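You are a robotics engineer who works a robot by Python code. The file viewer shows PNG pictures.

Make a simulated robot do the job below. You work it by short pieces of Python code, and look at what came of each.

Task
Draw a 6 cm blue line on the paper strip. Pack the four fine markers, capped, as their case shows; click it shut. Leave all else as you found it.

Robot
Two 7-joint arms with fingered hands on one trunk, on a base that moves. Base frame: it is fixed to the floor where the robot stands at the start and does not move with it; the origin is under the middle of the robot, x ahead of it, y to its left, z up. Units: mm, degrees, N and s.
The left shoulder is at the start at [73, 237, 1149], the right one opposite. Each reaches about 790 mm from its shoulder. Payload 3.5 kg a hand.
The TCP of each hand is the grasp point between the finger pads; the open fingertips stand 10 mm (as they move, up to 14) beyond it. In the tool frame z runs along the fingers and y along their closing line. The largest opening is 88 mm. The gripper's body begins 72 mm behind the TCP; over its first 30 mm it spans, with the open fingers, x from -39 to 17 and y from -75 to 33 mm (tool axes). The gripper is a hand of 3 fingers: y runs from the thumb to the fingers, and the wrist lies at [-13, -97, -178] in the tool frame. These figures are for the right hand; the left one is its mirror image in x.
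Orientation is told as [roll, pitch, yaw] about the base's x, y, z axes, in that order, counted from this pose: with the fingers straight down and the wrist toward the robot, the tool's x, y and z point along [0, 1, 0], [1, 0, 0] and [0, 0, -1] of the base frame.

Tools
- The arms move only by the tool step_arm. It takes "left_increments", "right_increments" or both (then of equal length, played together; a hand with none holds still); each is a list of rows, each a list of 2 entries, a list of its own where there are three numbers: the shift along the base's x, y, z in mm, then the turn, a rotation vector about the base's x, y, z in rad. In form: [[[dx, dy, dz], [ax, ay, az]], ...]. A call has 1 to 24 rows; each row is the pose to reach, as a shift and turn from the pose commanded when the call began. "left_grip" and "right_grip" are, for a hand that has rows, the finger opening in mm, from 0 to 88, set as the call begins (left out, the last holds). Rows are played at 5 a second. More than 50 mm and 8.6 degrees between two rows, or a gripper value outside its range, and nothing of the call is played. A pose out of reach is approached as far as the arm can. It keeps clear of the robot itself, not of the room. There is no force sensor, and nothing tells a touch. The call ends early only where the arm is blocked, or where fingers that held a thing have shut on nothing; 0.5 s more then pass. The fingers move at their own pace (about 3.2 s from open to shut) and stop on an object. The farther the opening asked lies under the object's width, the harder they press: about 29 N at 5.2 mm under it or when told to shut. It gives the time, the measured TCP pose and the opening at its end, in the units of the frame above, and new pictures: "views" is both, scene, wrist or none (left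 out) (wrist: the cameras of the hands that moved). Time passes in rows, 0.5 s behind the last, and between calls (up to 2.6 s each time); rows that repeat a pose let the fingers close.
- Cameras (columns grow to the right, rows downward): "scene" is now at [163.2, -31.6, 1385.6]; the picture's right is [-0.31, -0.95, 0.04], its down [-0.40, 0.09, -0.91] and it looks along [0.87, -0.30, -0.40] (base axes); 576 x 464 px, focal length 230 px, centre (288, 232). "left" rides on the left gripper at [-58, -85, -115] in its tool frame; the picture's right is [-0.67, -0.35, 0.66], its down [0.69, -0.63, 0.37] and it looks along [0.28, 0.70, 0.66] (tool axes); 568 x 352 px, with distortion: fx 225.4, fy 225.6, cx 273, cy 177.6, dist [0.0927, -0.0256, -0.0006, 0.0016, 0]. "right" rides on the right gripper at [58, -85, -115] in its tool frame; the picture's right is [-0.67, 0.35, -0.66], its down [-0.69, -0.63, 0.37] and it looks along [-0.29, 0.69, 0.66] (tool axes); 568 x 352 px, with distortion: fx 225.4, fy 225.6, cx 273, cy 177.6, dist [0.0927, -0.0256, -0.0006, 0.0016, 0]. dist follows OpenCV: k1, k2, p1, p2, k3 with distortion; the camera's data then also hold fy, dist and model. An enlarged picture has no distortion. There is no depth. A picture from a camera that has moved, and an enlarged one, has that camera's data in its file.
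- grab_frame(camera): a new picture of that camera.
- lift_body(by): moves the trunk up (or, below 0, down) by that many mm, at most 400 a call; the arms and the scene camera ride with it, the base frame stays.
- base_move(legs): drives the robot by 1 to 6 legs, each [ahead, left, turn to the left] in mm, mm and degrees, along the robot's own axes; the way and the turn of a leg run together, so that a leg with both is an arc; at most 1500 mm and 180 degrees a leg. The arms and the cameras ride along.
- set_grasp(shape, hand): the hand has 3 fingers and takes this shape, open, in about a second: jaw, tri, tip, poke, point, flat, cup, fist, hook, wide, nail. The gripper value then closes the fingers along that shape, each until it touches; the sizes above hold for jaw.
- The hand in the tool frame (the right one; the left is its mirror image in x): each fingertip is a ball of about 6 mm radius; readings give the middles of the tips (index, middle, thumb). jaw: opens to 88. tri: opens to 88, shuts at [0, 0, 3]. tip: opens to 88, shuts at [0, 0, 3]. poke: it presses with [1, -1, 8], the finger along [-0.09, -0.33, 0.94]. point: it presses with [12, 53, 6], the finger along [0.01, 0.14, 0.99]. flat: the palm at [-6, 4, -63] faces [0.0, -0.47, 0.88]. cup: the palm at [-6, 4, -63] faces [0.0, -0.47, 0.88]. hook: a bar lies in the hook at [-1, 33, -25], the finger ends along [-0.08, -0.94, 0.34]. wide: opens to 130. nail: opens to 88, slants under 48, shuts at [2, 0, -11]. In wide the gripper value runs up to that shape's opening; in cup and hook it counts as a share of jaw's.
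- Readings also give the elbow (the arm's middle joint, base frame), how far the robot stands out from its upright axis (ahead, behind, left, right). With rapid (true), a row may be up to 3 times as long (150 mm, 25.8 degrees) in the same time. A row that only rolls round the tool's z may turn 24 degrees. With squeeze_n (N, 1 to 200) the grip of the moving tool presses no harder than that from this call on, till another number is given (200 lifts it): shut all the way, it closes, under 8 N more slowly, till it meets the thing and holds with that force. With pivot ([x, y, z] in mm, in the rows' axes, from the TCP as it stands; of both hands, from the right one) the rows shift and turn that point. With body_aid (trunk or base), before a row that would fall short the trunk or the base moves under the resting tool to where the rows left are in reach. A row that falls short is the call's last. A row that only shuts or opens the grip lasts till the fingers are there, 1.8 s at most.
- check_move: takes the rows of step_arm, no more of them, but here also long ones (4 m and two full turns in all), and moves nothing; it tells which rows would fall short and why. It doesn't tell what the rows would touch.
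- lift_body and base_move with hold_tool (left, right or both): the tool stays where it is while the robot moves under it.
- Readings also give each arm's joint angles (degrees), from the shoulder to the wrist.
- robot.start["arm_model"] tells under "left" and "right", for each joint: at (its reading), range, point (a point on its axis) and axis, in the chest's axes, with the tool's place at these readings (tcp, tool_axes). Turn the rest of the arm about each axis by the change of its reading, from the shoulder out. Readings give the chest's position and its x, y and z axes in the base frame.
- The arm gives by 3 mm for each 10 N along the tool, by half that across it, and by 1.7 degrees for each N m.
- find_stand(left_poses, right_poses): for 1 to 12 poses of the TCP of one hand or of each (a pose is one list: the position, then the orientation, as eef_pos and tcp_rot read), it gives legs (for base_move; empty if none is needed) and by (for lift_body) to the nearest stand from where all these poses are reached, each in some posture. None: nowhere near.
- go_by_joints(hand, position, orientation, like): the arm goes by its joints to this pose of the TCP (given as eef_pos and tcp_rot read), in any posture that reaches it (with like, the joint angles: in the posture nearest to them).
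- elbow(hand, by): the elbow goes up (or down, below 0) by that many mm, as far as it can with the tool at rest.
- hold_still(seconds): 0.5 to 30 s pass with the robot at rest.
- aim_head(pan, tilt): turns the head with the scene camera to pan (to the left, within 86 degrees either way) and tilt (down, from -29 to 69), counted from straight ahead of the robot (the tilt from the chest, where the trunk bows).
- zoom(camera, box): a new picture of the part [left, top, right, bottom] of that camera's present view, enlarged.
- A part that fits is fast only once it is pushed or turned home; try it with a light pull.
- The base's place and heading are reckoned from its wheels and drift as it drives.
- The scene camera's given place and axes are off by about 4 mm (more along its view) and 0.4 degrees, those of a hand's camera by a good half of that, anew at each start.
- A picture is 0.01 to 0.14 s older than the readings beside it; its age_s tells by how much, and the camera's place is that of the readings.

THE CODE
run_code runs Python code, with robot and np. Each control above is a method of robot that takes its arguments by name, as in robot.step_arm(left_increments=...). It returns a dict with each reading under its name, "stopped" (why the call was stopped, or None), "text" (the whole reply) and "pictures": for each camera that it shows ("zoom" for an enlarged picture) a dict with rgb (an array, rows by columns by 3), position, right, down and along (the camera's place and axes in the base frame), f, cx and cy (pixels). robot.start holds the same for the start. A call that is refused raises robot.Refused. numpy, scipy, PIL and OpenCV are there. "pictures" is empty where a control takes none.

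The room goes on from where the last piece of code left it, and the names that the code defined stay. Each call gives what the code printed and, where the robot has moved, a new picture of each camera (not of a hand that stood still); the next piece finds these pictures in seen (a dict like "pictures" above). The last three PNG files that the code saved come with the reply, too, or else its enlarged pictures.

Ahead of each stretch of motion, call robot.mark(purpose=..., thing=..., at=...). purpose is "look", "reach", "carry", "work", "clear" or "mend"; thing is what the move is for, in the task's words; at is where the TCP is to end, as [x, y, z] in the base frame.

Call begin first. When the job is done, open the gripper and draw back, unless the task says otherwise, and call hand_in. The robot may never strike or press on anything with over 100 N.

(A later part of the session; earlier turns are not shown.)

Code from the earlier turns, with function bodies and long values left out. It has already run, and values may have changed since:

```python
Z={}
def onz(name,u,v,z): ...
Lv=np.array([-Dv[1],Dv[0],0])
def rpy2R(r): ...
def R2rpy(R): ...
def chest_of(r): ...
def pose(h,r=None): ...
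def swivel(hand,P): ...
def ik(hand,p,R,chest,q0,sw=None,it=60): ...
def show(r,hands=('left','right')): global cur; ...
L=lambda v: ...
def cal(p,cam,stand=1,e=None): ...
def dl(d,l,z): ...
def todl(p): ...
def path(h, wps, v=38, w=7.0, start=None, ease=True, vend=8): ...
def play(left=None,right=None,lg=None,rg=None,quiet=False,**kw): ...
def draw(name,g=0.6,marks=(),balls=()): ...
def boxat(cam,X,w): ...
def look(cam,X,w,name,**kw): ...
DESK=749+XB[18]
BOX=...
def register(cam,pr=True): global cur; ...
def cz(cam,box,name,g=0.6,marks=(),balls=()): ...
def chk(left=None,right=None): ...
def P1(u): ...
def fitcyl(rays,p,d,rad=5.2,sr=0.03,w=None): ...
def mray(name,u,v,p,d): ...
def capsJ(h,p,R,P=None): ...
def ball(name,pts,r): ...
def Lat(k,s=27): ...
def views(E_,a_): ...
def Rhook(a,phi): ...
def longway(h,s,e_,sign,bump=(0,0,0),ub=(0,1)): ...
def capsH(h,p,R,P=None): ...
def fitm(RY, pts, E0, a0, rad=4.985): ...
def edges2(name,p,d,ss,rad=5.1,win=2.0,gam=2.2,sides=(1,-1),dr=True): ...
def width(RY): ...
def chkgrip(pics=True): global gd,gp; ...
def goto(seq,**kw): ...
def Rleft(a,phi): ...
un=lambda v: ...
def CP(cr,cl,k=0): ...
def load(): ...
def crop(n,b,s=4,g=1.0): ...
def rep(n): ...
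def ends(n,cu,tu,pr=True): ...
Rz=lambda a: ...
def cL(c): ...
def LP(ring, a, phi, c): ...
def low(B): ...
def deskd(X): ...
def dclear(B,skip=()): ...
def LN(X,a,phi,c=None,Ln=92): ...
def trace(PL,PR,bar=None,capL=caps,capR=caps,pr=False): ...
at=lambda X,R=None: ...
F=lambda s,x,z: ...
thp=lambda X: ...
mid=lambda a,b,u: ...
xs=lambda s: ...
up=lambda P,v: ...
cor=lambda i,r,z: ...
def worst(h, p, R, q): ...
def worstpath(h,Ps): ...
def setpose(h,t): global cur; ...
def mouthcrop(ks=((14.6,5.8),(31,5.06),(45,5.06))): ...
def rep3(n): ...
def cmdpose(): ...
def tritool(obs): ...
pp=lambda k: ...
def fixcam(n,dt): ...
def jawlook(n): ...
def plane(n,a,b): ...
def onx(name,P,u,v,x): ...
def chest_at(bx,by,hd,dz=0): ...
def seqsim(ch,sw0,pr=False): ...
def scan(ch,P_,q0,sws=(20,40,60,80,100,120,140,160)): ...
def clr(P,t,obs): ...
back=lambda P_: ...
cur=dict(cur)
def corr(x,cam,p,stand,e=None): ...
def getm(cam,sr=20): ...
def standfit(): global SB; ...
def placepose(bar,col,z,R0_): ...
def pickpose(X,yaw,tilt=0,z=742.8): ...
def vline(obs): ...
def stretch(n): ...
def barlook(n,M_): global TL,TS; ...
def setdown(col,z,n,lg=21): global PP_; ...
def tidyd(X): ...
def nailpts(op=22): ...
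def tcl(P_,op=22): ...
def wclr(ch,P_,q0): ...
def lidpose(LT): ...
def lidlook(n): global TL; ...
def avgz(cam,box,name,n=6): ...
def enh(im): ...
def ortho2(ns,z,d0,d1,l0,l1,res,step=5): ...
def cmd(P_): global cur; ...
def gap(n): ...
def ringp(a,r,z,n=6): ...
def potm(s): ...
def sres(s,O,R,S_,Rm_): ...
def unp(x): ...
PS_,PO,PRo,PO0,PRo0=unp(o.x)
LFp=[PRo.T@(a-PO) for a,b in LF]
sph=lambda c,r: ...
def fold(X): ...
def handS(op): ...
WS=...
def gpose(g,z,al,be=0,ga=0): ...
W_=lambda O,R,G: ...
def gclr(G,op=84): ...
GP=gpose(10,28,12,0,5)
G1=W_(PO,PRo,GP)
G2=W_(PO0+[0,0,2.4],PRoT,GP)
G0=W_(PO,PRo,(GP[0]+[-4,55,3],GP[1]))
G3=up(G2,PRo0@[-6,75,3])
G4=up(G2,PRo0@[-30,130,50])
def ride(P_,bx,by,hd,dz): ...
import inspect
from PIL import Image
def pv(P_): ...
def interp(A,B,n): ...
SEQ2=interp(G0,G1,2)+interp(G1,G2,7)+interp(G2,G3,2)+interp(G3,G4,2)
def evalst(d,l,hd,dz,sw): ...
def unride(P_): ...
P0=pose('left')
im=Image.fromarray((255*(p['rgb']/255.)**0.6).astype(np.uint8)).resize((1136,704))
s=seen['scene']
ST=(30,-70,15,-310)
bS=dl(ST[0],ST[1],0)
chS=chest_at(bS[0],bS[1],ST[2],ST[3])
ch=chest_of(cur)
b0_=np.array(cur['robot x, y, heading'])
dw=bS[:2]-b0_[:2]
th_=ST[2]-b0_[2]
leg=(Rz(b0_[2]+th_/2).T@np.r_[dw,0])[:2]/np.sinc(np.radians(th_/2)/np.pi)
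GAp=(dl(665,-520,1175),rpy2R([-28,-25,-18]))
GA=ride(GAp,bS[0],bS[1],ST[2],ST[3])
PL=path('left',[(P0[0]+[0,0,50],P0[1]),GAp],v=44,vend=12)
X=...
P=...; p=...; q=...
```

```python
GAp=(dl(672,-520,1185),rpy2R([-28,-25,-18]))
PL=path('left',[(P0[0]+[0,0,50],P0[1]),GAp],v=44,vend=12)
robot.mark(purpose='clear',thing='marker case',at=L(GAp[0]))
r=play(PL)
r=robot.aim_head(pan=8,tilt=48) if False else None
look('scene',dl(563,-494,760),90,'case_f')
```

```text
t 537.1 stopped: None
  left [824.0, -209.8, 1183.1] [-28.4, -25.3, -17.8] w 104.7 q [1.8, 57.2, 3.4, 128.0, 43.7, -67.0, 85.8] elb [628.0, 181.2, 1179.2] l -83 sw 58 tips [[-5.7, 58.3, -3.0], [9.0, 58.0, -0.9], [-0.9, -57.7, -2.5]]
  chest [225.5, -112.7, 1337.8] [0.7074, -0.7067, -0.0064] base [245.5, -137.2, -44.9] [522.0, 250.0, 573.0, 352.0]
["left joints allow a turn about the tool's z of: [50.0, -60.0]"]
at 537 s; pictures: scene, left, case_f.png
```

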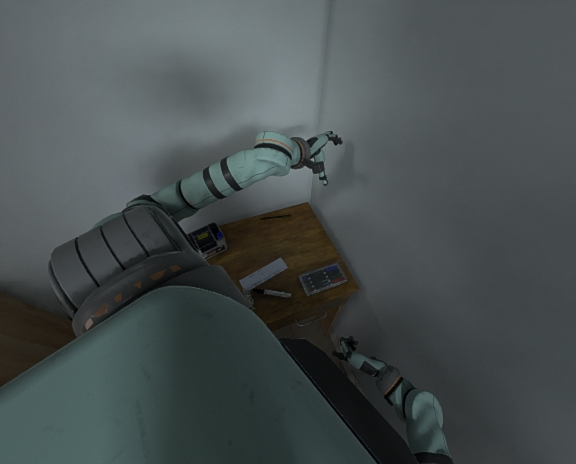

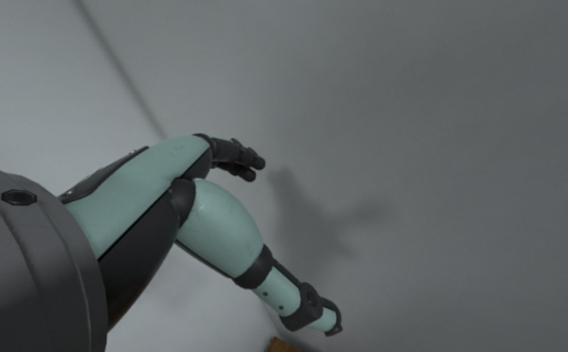

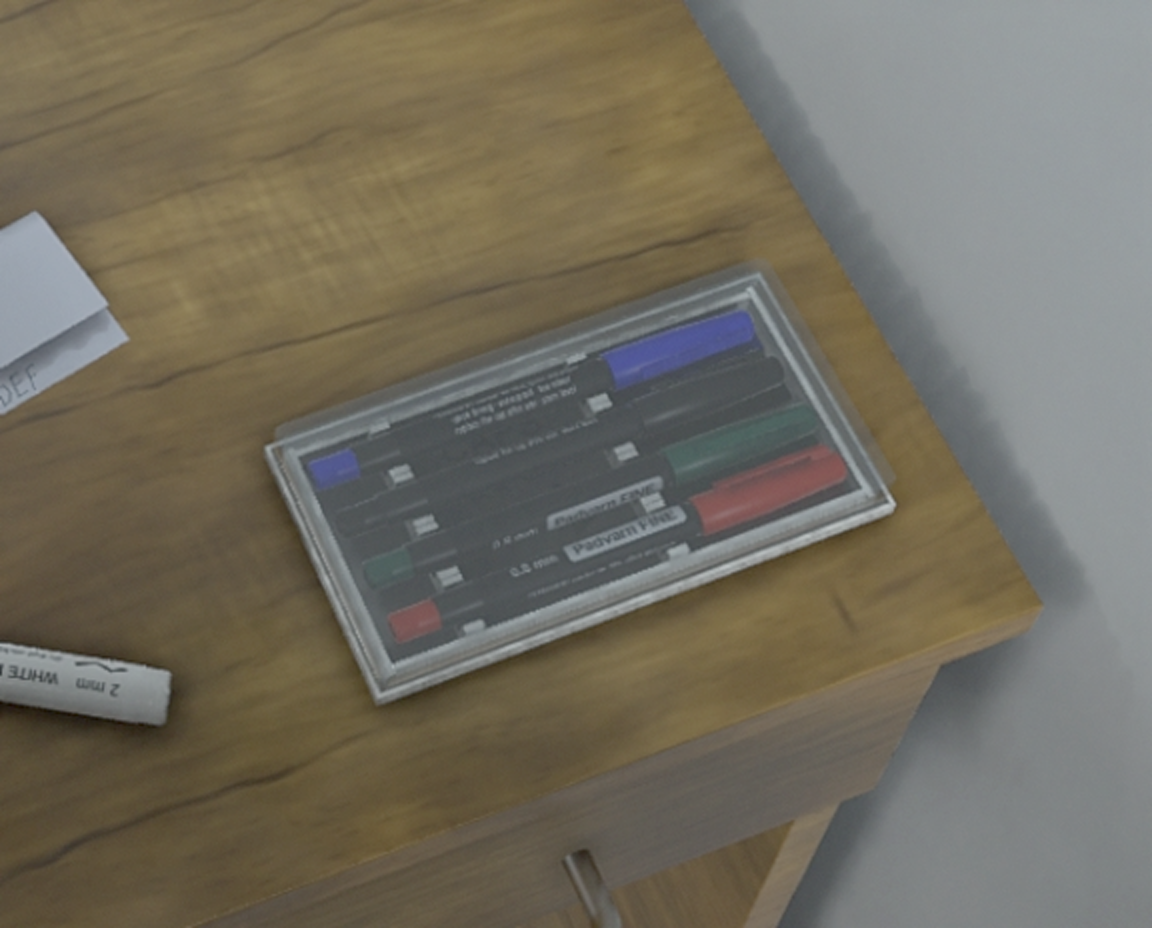

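```python
b0_=np.array(cur['robot x, y, heading']);dw=bS[:2]-b0_[:2];th_=ST[2]-b0_[2];leg=(Rz(b0_[2]+th_/2).T@np.r_[dw,0])[:2]/np.sinc(np.radians(th_/2)/np.pi)
GA=ride(pose('left'),bS[0],bS[1],ST[2],ST[3])
robot.mark(purpose='mend',thing='flower pot',at=L(GA[0]))
r=robot.base_move(legs=[[float(leg[0]),float(leg[1]),float(th_)]]);show(r)
r=robot.aim_head(pan=0,tilt=50);show(r,())
```

```text
t 540.9 stopped: None
  left [415.7, 412.8, 1183.2] [-28.3, -25.2, 41.3] w 104.7 q [1.8, 57.2, 3.4, 128.0, 43.8, -67.1, 85.9] elb [-22.7, 442.7, 1177.9] l 415 sw 58 tips [[-5.7, 58.3, -3.0], [9.0, 58.0, -0.9], [-0.9, -57.7, -2.5]]
  right [313.6, 93.2, 861.5] [-68.0, -14.6, 149.4] w 7.0 q [3.1, 10.8, -40.9, 74.3, 123.5, -56.7, -160.3] elb [167.8, -303.9, 1040.4] l -346 sw 19 tips [[7.1, 0.2, -38.4], [-11.0, -1.0, -34.2], [40.5, 41.3, -34.8]]
  chest [25.8, -51.1, 1338.3] [0.9696, 0.2445, -0.0058] base [53.2, -43.5, 14.1] [521.0, 257.0, 573.0, 352.0]
t 542.5 stopped: None
  chest [27.2, -54.4, 1338.2] [0.9696, 0.2445, -0.0064] base [53.3, -43.5, 14.1] [522.0, 257.0, 573.0, 352.0]
at 543 s; pictures: scene, right, left
```

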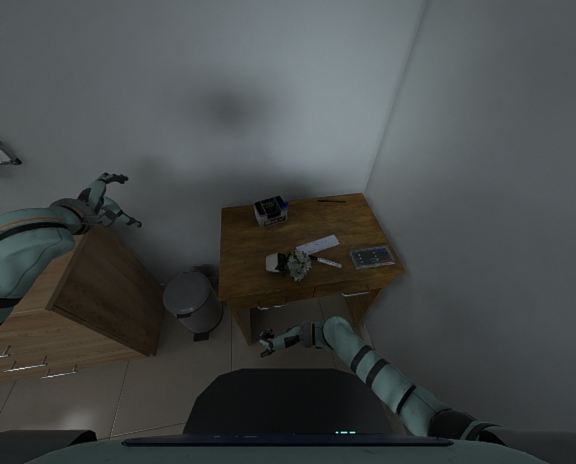

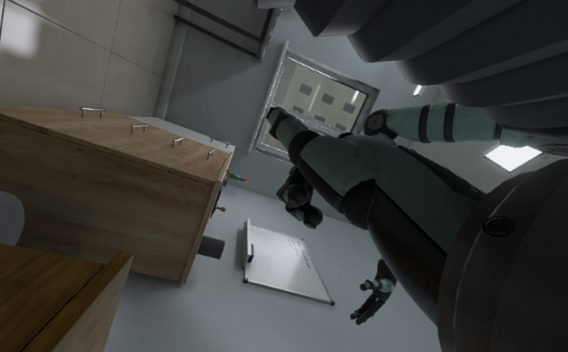

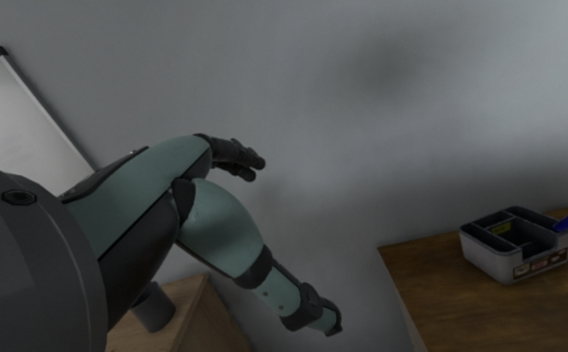

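```python
Z['sv']=cal(seen['scene'],'scene')
print('cabinet floor corner',todl(onz('sv',150,356,0)),'desk left front',todl(onz('sv',218,300,DESK)),'bin foot',todl(onz('sv',202,335,0)))
cz('right',[150,0,400,155],'rb')
p=robot.start['pictures']['right'];Image.fromarray((255*(p['rgb']/255.)**0.6).astype(np.uint8)).resize((1136,704)).save('r0.png')
cz('scene',[130,220,430,462],'sb')
print(seen['right']['position'],seen['scene']['position'])
```

```text
cabinet floor corner [2489.03 1869.53    0.  ] desk left front [1606.42  833.11  749.66] bin foot [2650. 1660.    0.]
[316.8 -57.4 830.4] [ 122.4  -27.8 1544.3]
at 545 s; pictures: rb.png, r0.png, sb.png
```

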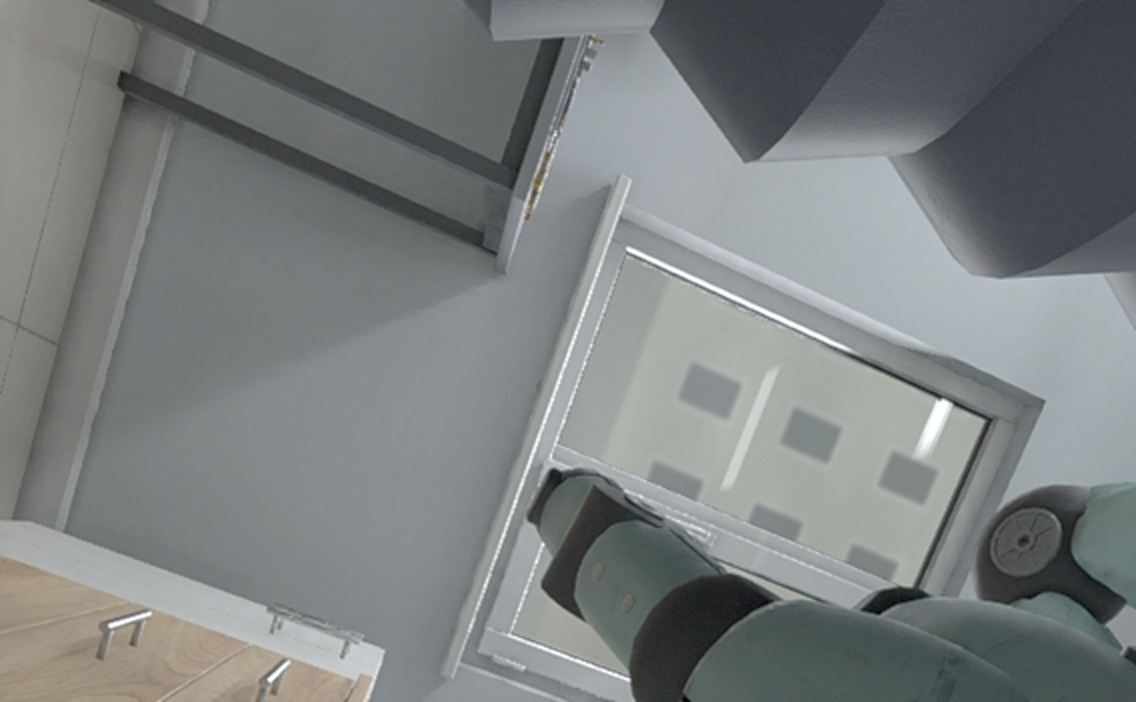

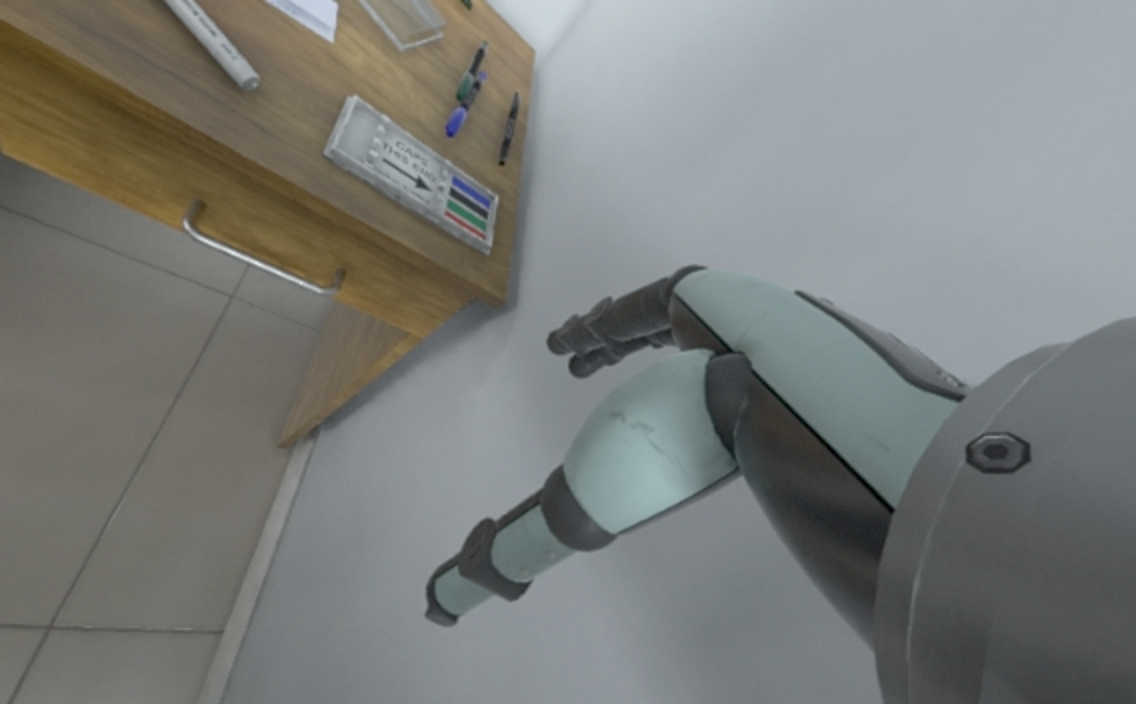

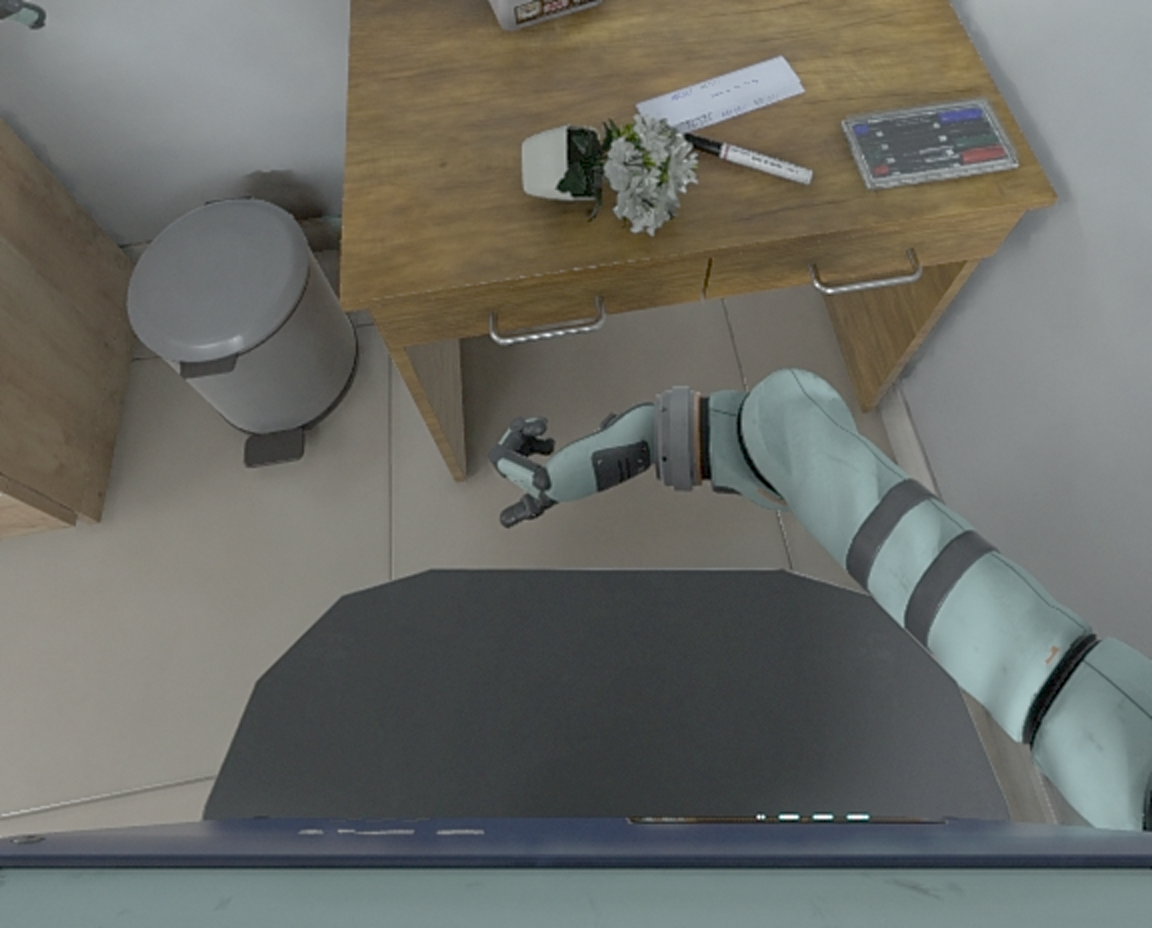

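```python
print('cabinet floor corner',todl(onz('sb',100,520,0)),'desk left front',todl(onz('sb',342,308,DESK)),'bin pedal',todl(onz('sb',275,462,20)),'desk right front',todl(onz('sb',1056,196,DESK)))
BOX['scene']=[[215,205,311,282],[285,190,381,267],[215,235,311,312],[305,220,401,297]]
ps=register('scene')
look('scene',dl(590,-130,790),96,'pv1',marks=list(potm(PS_)[::4]@PRo.T+PO)+list(np.array(LFp)@PRo.T+PO))
```

```text
cabinet floor corner [543.51 659.86   0.  ] desk left front [480.98 115.66 749.66] bin pedal [580.38 389.18  20.  ] desk right front [ 485.34 -601.62  749.66]
scene reg n 2077 e [-0.38 -0.47  0.48  0.02 -0.02 -0.01] res 0.05
at 549 s; pictures: pv1.png
```

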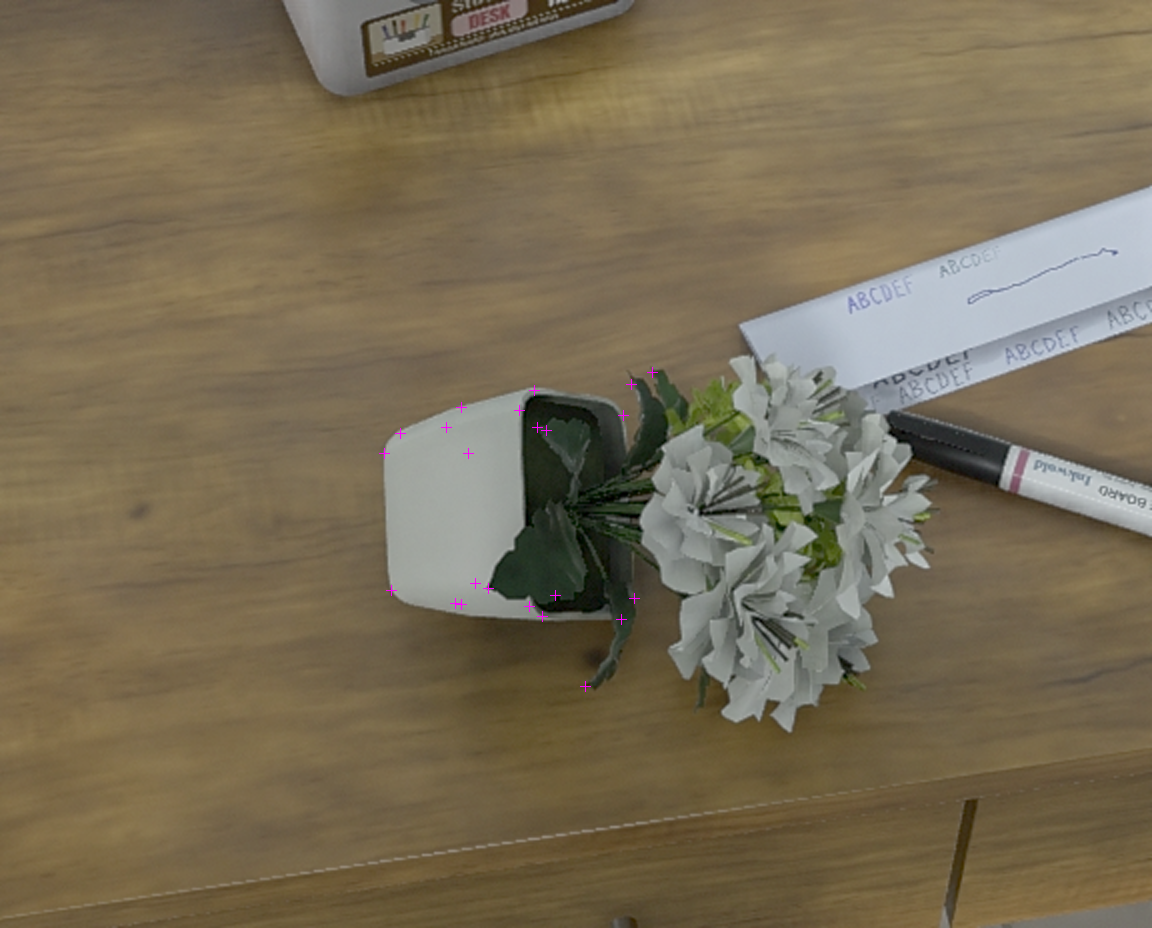

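```python
robot.mark(purpose='mend',thing='flower pot',at=L(pose('left')[0]-[0,0,310]))
r=robot.lift_body(by=-220);show(r);print(r['trunk travel left (down, up)'])
```

```text
t 552.5 stopped: None
  left [418.2, 410.9, 963.6] [-28.4, -25.1, 41.3] w 104.7 q [-0.6, 53.2, 18.3, 138.7, 49.7, -72.9, 83.5] elb [-14.3, 437.7, 932.0] l 407 sw 55 tips [[-5.7, 58.3, -3.0], [9.0, 58.0, -0.9], [-0.9, -57.7, -2.5]]
  right [313.9, 92.7, 641.7] [-67.7, -14.6, 149.4] w 7.0 q [4.1, 14.2, -40.8, 86.5, 116.5, -52.5, -157.7] elb [176.2, -321.3, 810.9] l -365 sw 13 tips [[7.1, 0.2, -38.4], [-11.0, -1.0, -34.2], [40.5, 41.3, -34.8]]
  chest [77.8, -40.0, 1113.6] [0.9535, 0.2402, -0.1821] base [53.3, -43.5, 14.1] [521.0, 257.0, 566.0, 368.0]
[-192.0, 262.0]
at 553 s; pictures: scene, right, left
```

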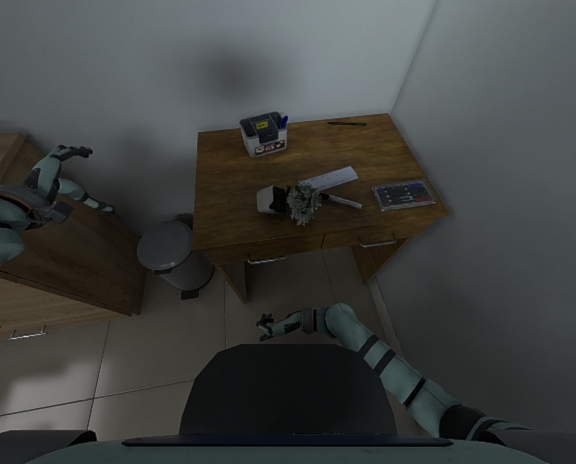

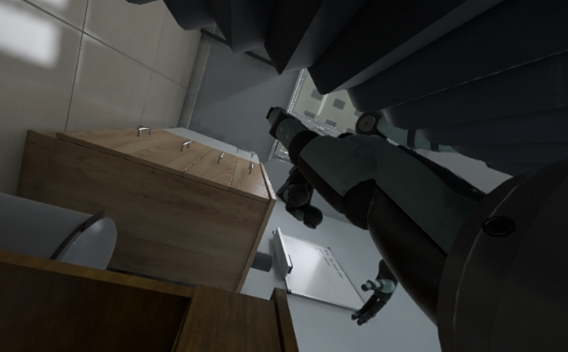

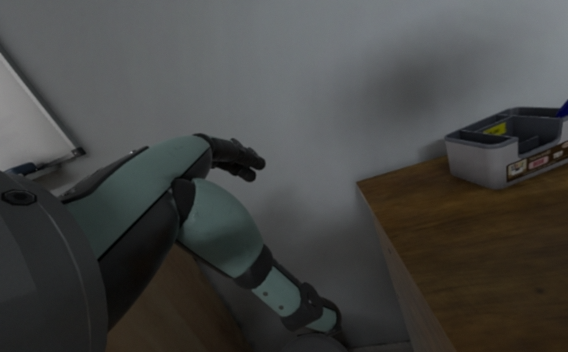

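```python
print(robot.start['chest position'],robot.start['chest axes'],robot.start['trunk travel left (down, up)'])
ch=chest_of(cur);q=np.array(cur['left_joint angles'])
for p in interp(pose('left'),G0,6)+SEQ2:
    q,e,P=ik('left',*p,ch,q);print(q.round(),round(swivel('left',P)),todl(P[3]).round(),todl(P[5]).round(),(ch[1].T@(P[3]-ch[0])).round())
chk([G0,G1]+interp(G1,G2,3)+[G3,G4])
```

```text
[16.2, -2.2, 1145.0] [[0.9893, 0.0002, -0.146], [0.0, 1.0, 0.0017], [0.146, -0.0017, 0.9893]] [-222.0, 232.0]
[  5.  49.   6. 140.  39. -75.  85.] 51 [184. 387. 908.] [ 374.  214. 1036.] [  90.  469. -192.]
[ 10.  44.  -4. 139.  30. -76.  85.] 47 [200. 360. 885.] [ 375.  172. 1014.] [ 114.  445. -211.]
[ 13.  38. -14. 137.  21. -76.  84.] 42 [212. 330. 865.] [377. 131. 992.] [ 134.  418. -227.]
[ 17.  33. -22. 133.  13. -75.  83.] 37 [223. 299. 850.] [378.  89. 970.] [ 152.  389. -239.]
[ 20.  28. -29. 127.   5. -73.  82.] 33 [233. 269. 840.] [381.  48. 948.] [ 169.  361. -247.]
[ 23.  23. -35. 120.  -2. -70.  82.] 30 [243. 239. 834.] [383.   6. 926.] [ 184.  333. -250.]
[ 24.  21. -37. 114.  -6. -66.  84.] 30 [248. 229. 833.] [395.  -7. 906.] [ 191.  324. -249.]
[ 26.  20. -38. 107. -10. -62.  86.] 30 [254. 217. 833.] [407. -21. 885.] [ 199.  313. -248.]
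[ 25.  20. -35. 106.  -9. -56.  90.] 29 [248. 221. 831.] [417.  -7. 878.] [ 193.  316. -251.]
[ 23.  19. -32. 104.  -9. -51.  95.] 28 [242. 223. 829.] [426.   6. 870.] [ 187.  317. -254.]
[ 22.  19. -29. 102.  -8. -45.  99.] 27 [237. 223. 827.] [435.  18. 861.] [ 182.  316. -257.]
[ 21.  18. -27. 100.  -8. -40. 102.] 26 [232. 221. 825.] [444.  29. 852.] [ 178.  314. -260.]
[ 21.  17. -24.  98.  -7. -34. 106.] 24 [228. 218. 824.] [452.  39. 841.] [ 175.  310. -262.]
[ 20.  16. -21.  95.  -5. -29. 109.] 23 [225. 214. 822.] [459.  48. 831.] [ 173.  305. -264.]
[ 20.  15. -19.  92.  -3. -24. 112.] 21 [223. 209. 821.] [467.  56. 820.] [ 172.  300. -266.]
[ 16.  20. -19.  97.  -0. -24. 112.] 27 [206. 242. 823.] [450.  90. 821.] [ 150.  330. -268.]
[ 11.  25. -18. 102.   2. -22. 113.] 33 [188. 273. 829.] [433. 123. 823.] [ 126.  358. -265.]
[  7.  29. -17. 110.   5. -26. 114.] 38 [170. 300. 838.] [411. 144. 846.] [ 103.  381. -260.]
[  3.  34. -14. 118.   9. -29. 116.] 42 [152. 325. 851.] [390. 165. 870.] [  79.  404. -252.]
['every row is in reach']
at 555 s; pictures: scene
```

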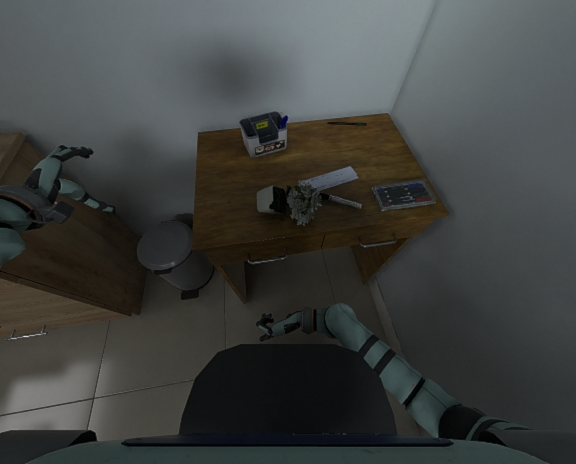

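```python
def potd(Xp):
    # distance to the pot body, pot frame
    hw=np.interp(Xp[:,2],[1,PS_[3]/2,PS_[3]],PS_[:3]);a=np.abs(Xp[:,:2])-(hw-PS_[4])[:,None]
    s=np.linalg.norm(np.maximum(a,0),axis=1)+np.minimum(a.max(1),0)-PS_[4];v=np.maximum(-Xp[:,2],Xp[:,2]-PS_[3])
    return np.where((s>0)&(v>0),np.hypot(s,v),np.maximum(s,v))
def hclr(P_,op,O=None,R=None):
    O=PO if O is None else O;R=PRo if R is None else R
    S=np.vstack([handS(op),WS]);X=S[:,:3]@P_[1].T+P_[0];Xp=(X-O)@R
    return [round(float(v),1) for v in ((fold(Xp)-S[:,3]).min(),(potd(Xp)-S[:,3]).min(),min(deskd(x)-r for x,r in zip(X,S[:,3])))]
Pn=pose('left');ax_=un(G0[0]-G1[0])
GB=(G0[0]+ax_*30+dl(0,25,0),G0[1])
PL=path('left',[(dl(560,90,925),interp(Pn,G0,2)[0][1]),GB,G0],v=36,vend=8)
q=np.array(cur['left_joint angles'])
for p in PL+interp(G0,G1,6):
    q,e,P=ik('left',*p,ch,q);print(q.round(),round(swivel('left',P)),todl(p[0]).round(),hclr(p,104),hclr(p,98))
print(np.round(LFp),GP,PRo.T@(G0[0]-G1[0]))
```

```text
[  2.  52.  15. 139.  47. -74.  84.] 54 [548. 202. 961.] [290.2, 287.2, 176.8] [291.2, 287.9, 178.1]
[  4.  51.  10. 139.  44. -75.  84.] 53 [550. 181. 954.] [270.0, 267.3, 169.6] [270.9, 268.0, 170.9]
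[  8.  48.   3. 139.  39. -76.  84.] 50 [554. 150. 944.] [239.0, 237.0, 158.6] [239.8, 237.6, 160.0]
[ 12.  45.  -3. 138.  33. -77.  84.] 48 [557. 119. 934.] [208.0, 206.9, 147.6] [208.7, 207.3, 149.0]
[ 15.  42.  -9. 137.  28. -77.  83.] 45 [560.  88. 924.] [177.2, 177.2, 136.3] [177.8, 177.6, 137.8]
[ 16.  38. -15. 136.  22. -77.  82.] 42 [554.  59. 909.] [147.8, 149.8, 120.8] [148.2, 149.9, 122.3]
[ 17.  35. -20. 134.  16. -76.  82.] 39 [548.  30. 894.] [119.5, 124.2, 105.4] [119.5, 123.9, 106.9]
[ 18.  32. -26. 132.  11. -74.  81.] 37 [542.   0. 880.] [93.0, 101.4, 89.9] [92.4, 100.7, 91.5]
[ 19.  29. -31. 129.   5. -73.  80.] 34 [537. -29. 865.] [70.1, 80.3, 74.6] [68.7, 79.2, 76.2]
[ 21.  26. -33. 125.   1. -71.  81.] 32 [542. -51. 852.] [50.5, 54.9, 61.7] [48.6, 53.5, 63.3]
[ 22.  24. -35. 122.  -1. -70.  82.] 30 [547. -66. 844.] [39.5, 40.4, 53.5] [37.5, 38.7, 55.1]
[ 23.  23. -35. 120.  -2. -70.  82.] 30 [549. -72. 840.] [34.8, 34.9, 50.0] [32.9, 33.0, 51.6]
[ 23.  22. -36. 118.  -3. -68.  82.] 30 [553. -76. 833.] [31.1, 28.2, 43.1] [29.4, 26.0, 44.7]
[ 24.  22. -36. 116.  -4. -67.  83.] 30 [557. -81. 827.] [27.5, 22.5, 36.1] [25.9, 20.1, 37.7]
[ 24.  21. -37. 114.  -6. -66.  84.] 30 [561. -85. 820.] [23.4, 18.4, 29.2] [22.4, 15.6, 30.8]
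[ 25.  21. -37. 112.  -7. -64.  84.] 30 [565. -90. 813.] [17.8, 16.2, 22.2] [17.1, 13.2, 23.9]
[ 25.  20. -38. 110.  -8. -63.  85.] 30 [569. -94. 806.] [12.7, 14.3, 15.3] [11.8, 11.9, 16.9]
[ 26.  19. -38. 107. -10. -61.  85.] 30 [574. -99. 799.] [7.7, 10.9, 8.4] [7.3, 9.0, 10.0]
[[-26.  59.  57.]
 [ 43. -49.  51.]
 [ 49. -69.  49.]
 [-56.  16.  64.]
 [ 22.  39.  64.]] (array([ 0, 10, 28]), array([[-0.02,  1.  ,  0.09],
       [ 0.21,  0.09, -0.97],
       [-0.98,  0.  , -0.21]])) [-4. 55.  3.]
at 555 s; pictures: none, as the robot has not moved
```

```python
PL=path('left',[(dl(578,95,918),interp(Pn,G0,2)[0][1]),GB,G0],v=36,vend=8)
robot.mark(purpose='mend',thing='flower pot',at=L(G1[0]))
r=play(PL,lg=100)
ps=register('left');print(G0[0],R2rpy(G0[1]))
ps=register('scene')
mk=list(potm(PS_)[::3]@PRo.T+PO)+list(np.array(LFp)@PRo.T+PO)
S=handS(100);X=S[:,:3]@G1[1].T+G1[0]
look('left',PO+PRo@[0,0,50],300,'pv2',marks=mk)
look('scene',dl(560,-100,810),130,'pv3',marks=mk)
```

```text
t 558.2 stopped: None
  left [530.7, 153.3, 840.4] [-18.7, -32.9, 20.1] w 100.8 q [20.9, 21.9, -33.9, 121.3, -2.4, -68.6, 79.6] elb [119.8, 310.7, 830.5] l 238 sw 28 tips [[-5.2, 56.2, -0.6], [8.3, 56.0, -0.2], [0.2, -56.4, -1.8]]
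  chest [79.3, -39.3, 1113.9] [0.9533, 0.2403, -0.1828] base [53.3, -43.5, 14.1] [567.0, 257.0, 400.0, 368.0]
["left joints allow a turn about the tool's z of: [240.0, -40.0]"]
left reg n 62 e [-0.66  0.58  1.52 -0.12 -0.06  0.05] res 0.1
  tcp [530.07 154.38 839.27] dl [547.79 -68.84 839.27] [-18.65 -32.92  20.19]
[532.59 152.13 840.4 ] [-18.67 -32.7   20.27]
scene reg n 192 e [-0.07 -0.23  0.08 -0.   -0.   -0.02] res 0.04
at 561 s; pictures: scene, left, pv2.png, pv3.png
```

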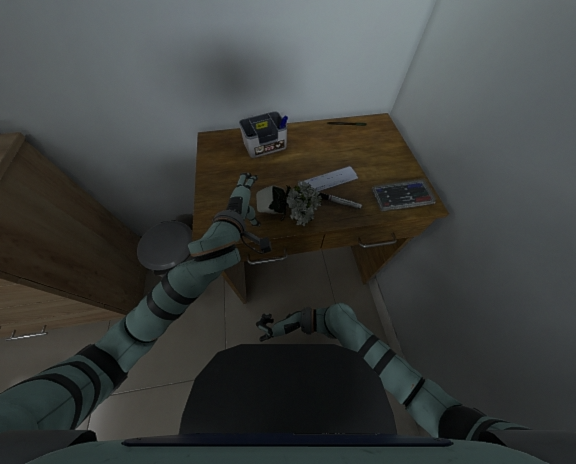

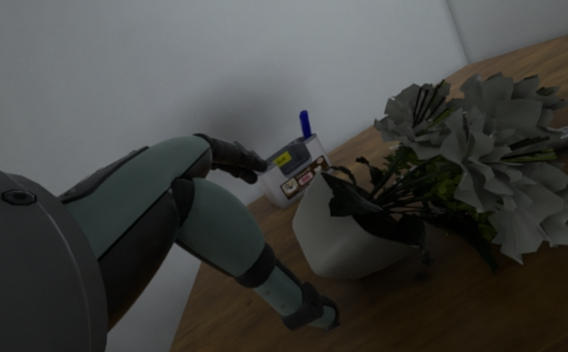

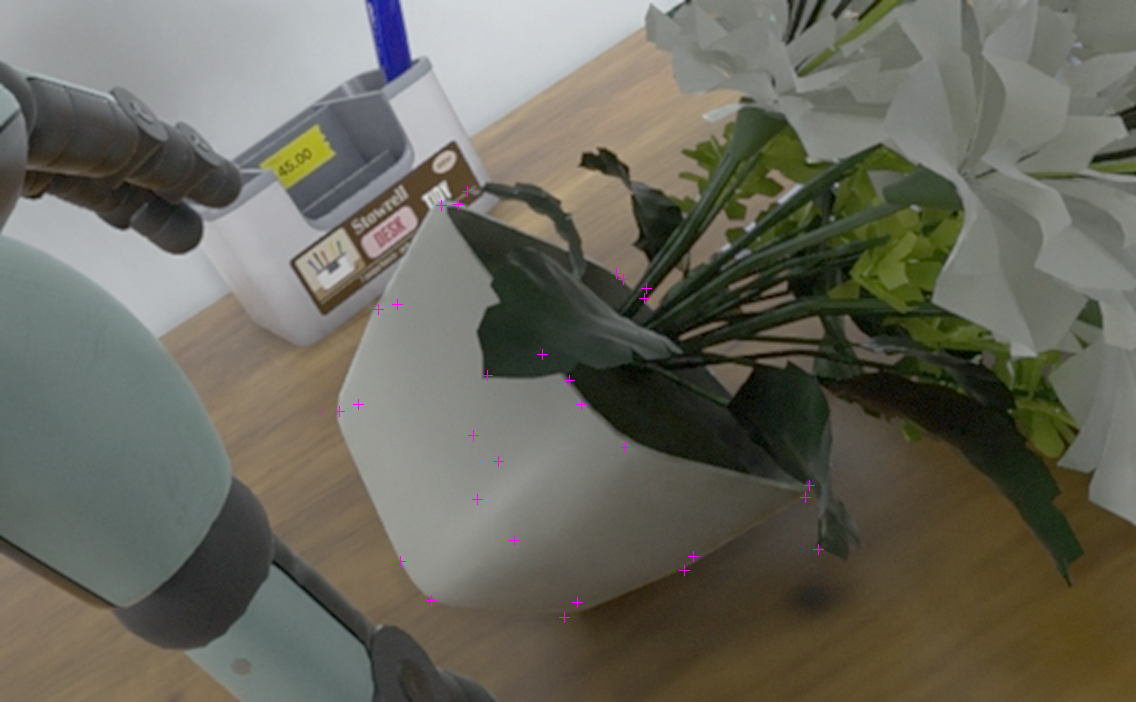

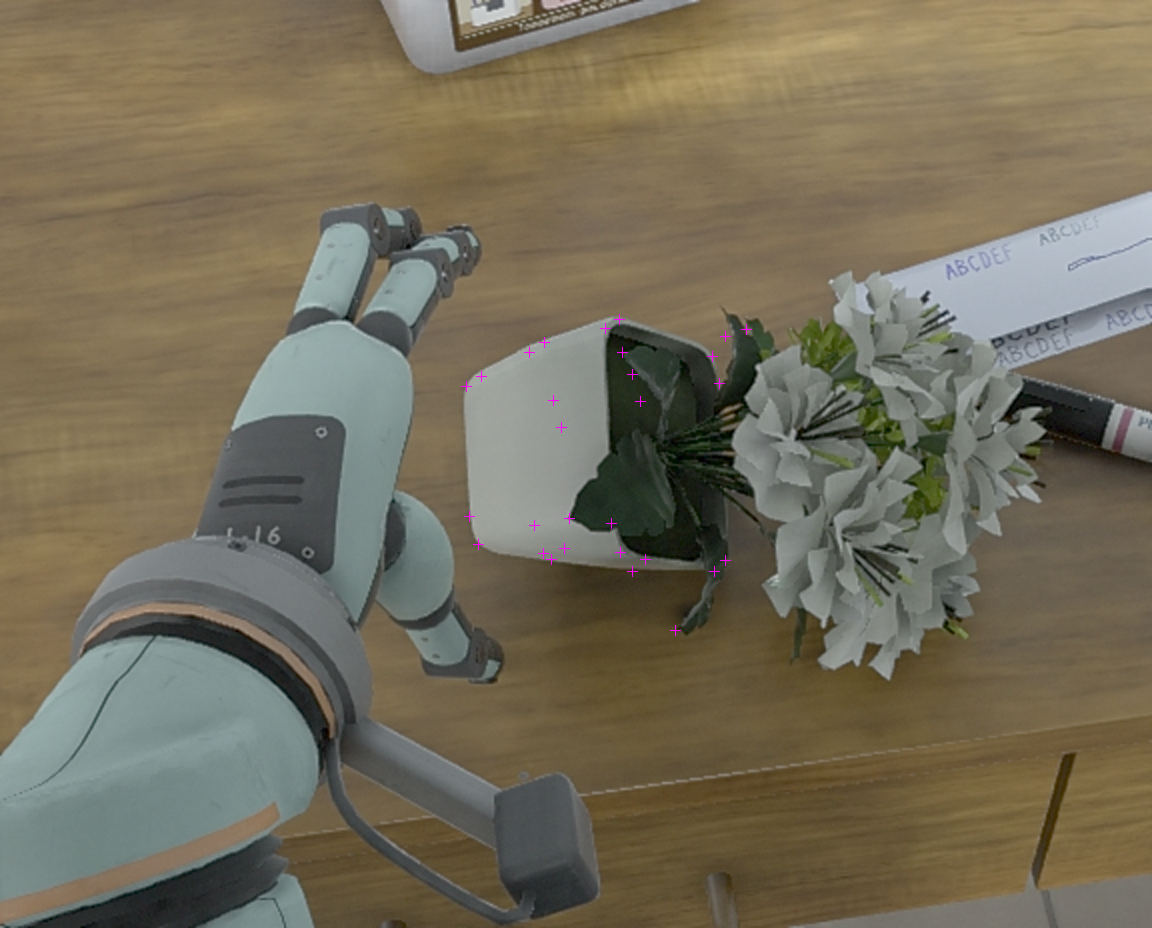

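```python
for z in (28,30,32):print(z,gclr(gpose(10,z,12,0,5),100),gclr(gpose(8,z,12,0,5),100))
GP=gpose(9,30,12,0,5);G1=(PO+PRo@GP[0],PRo@GP[1])
PL=path('left',[G1],v=16,vend=4)
print([hclr(p,100) for p in PL])
r=play(PL)
ps=register('left');print(G1[0],R2rpy(G1[1]))
look('left',PO+PRo@[0,0,50],330,'pv4',marks=mk)
look('scene',dl(560,-100,810),130,'pv5',marks=mk)
```

```text
28 [np.float64(3.8), np.float64(9.4), np.float64(-2.7)] [np.float64(3.4), np.float64(7.9), np.float64(-2.7)]
30 [np.float64(2.3), np.float64(10.3), np.float64(-0.7)] [np.float64(1.8), np.float64(8.8), np.float64(-0.7)]
32 [np.float64(0.9), np.float64(11.2), np.float64(1.3)] [np.float64(0.3), np.float64(9.6), np.float64(1.3)]
[[35.0, 30.2, 46.4], [30.0, 22.8, 39.1], [22.4, 14.9, 28.0], [13.3, 12.9, 18.5], [8.4, 10.2, 12.3], [6.1, 8.9, 9.5]]
t 564.4 stopped: None
  left [568.9, 133.7, 799.7] [-18.7, -32.5, 20.1] w 100.8 q [24.5, 17.3, -35.9, 108.1, -9.5, -61.0, 81.9] elb [143.6, 287.4, 826.2] l 207 sw 26 tips [[-5.2, 56.2, -0.6], [8.3, 56.0, -0.2], [0.2, -56.4, -1.8]]
  chest [79.5, -39.4, 1113.9] [0.9533, 0.2404, -0.183] base [53.3, -43.5, 14.1] [598.0, 257.0, 370.0, 368.0]
["left joints allow a turn about the tool's z of: [230.0, -30.0]"]
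left no match
[566.23 134.95 798.85] [-18.67 -32.7   20.27]
at 566 s; pictures: scene, left, pv4.png, pv5.png
```

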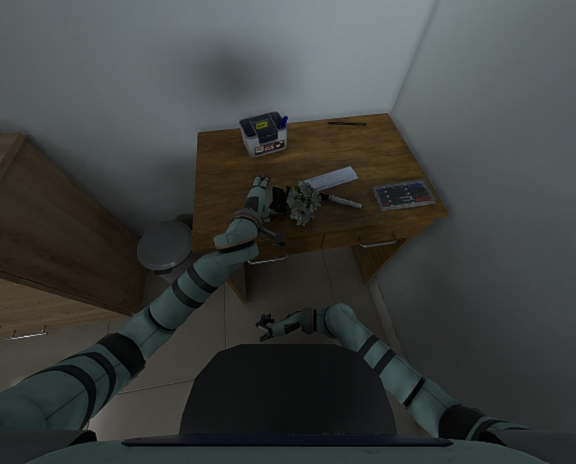

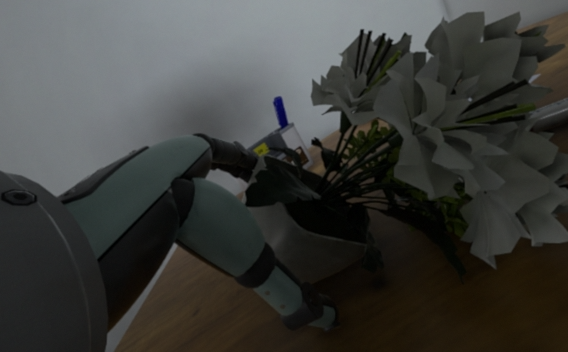

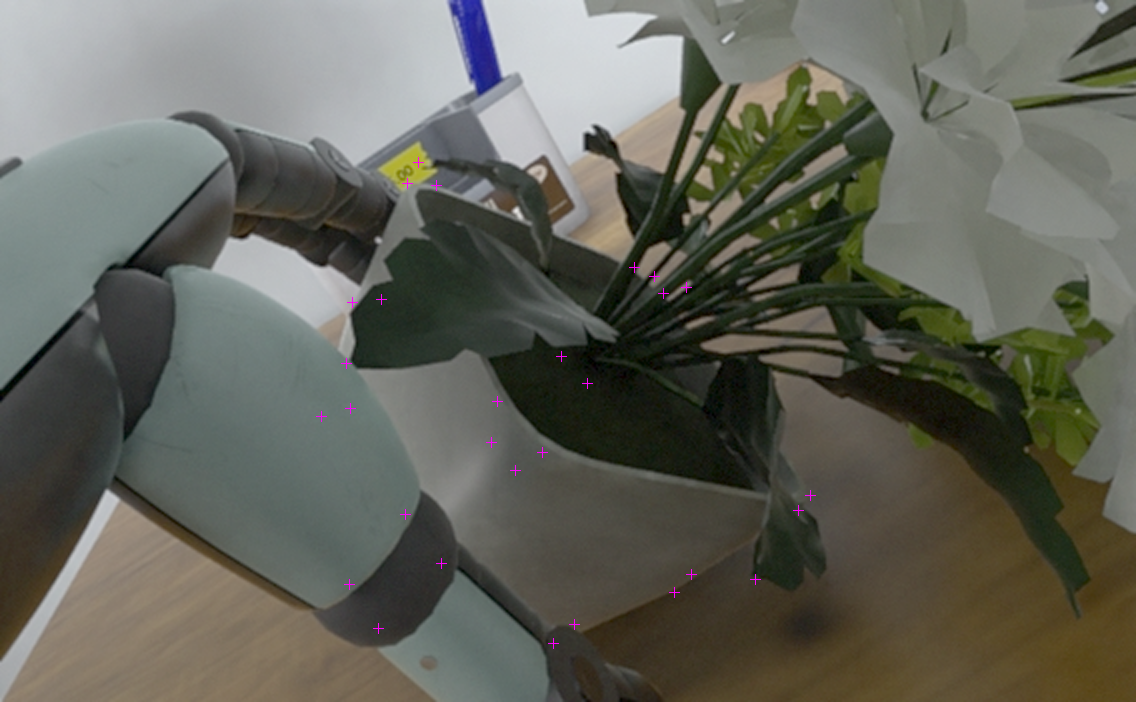

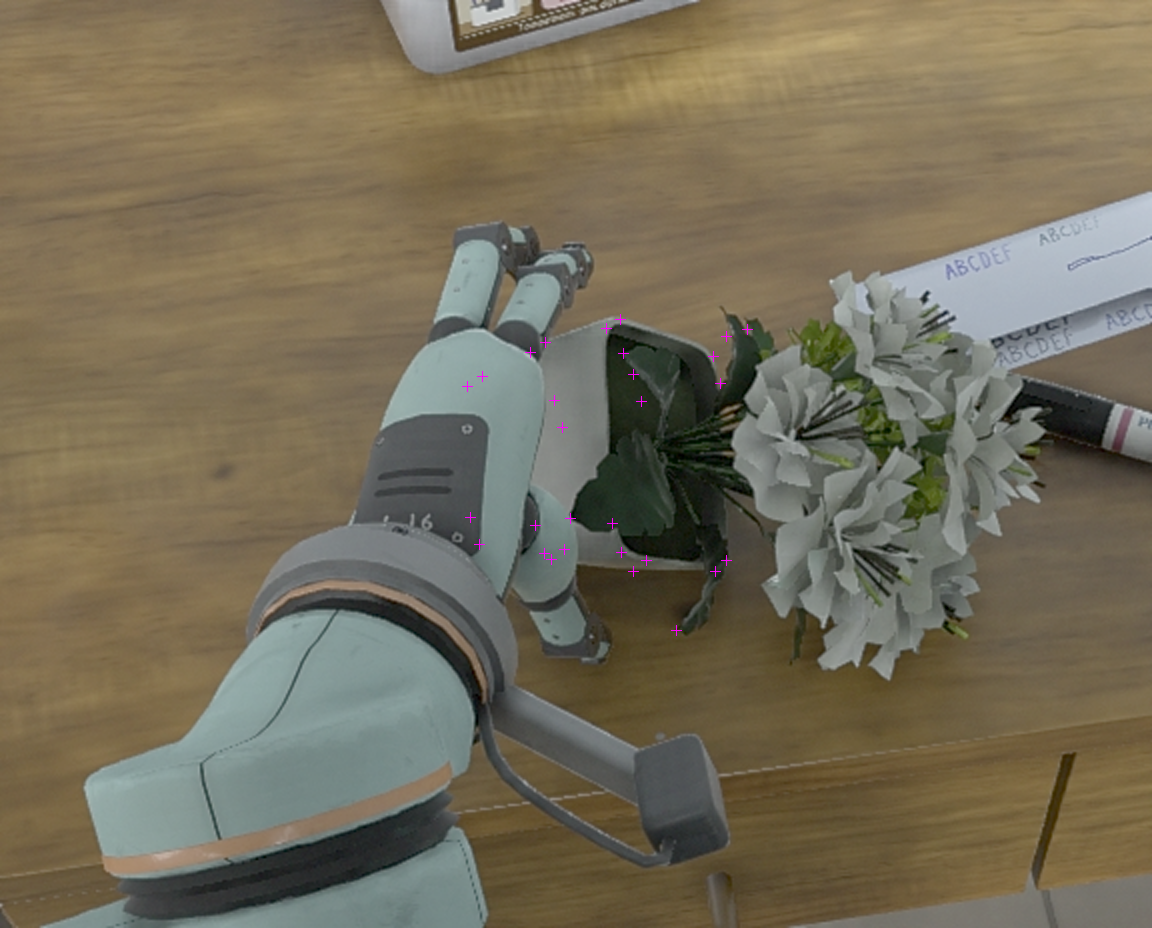

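```python
r=robot.step_arm(left_increments=[[[0,0,0],[0,0,0]]],left_grip=0,squeeze_n=12);show(r,('left',))
look('left',PO+PRo@[0,0,50],330,'pv6',marks=mk)
look('scene',dl(560,-100,810),130,'pv7',marks=mk)
Pn=pose('left');print([(PRo.T@(Pn[0]+Pn[1]@np.array(t)-PO)).round(1) for t in cur['left_fingertips']])
```

```text
t 570.6 stopped: None
  left [568.4, 134.5, 799.4] [-18.6, -32.6, 20.2] w 64.7 q [24.5, 17.2, -36.0, 108.0, -9.8, -60.9, 81.9] elb [141.5, 286.8, 826.8] l 207 sw 26 tips [[-5.3, 34.3, 3.4], [9.2, 32.0, 3.1], [0.3, -41.8, 2.7]]
  chest [79.5, -39.4, 1113.9] [0.9533, 0.2404, -0.183] base [53.3, -43.5, 14.1] [584.0, 257.0, 370.0, 368.0]
["left joints allow a turn about the tool's z of: [230.0, -30.0]"]
[array([36.5,  6.6, 35.2]), array([33.9,  9.7, 21.1]), array([-39.5,   2. ,  29.9])]
at 571 s; pictures: scene, left, pv6.png, pv7.png
```

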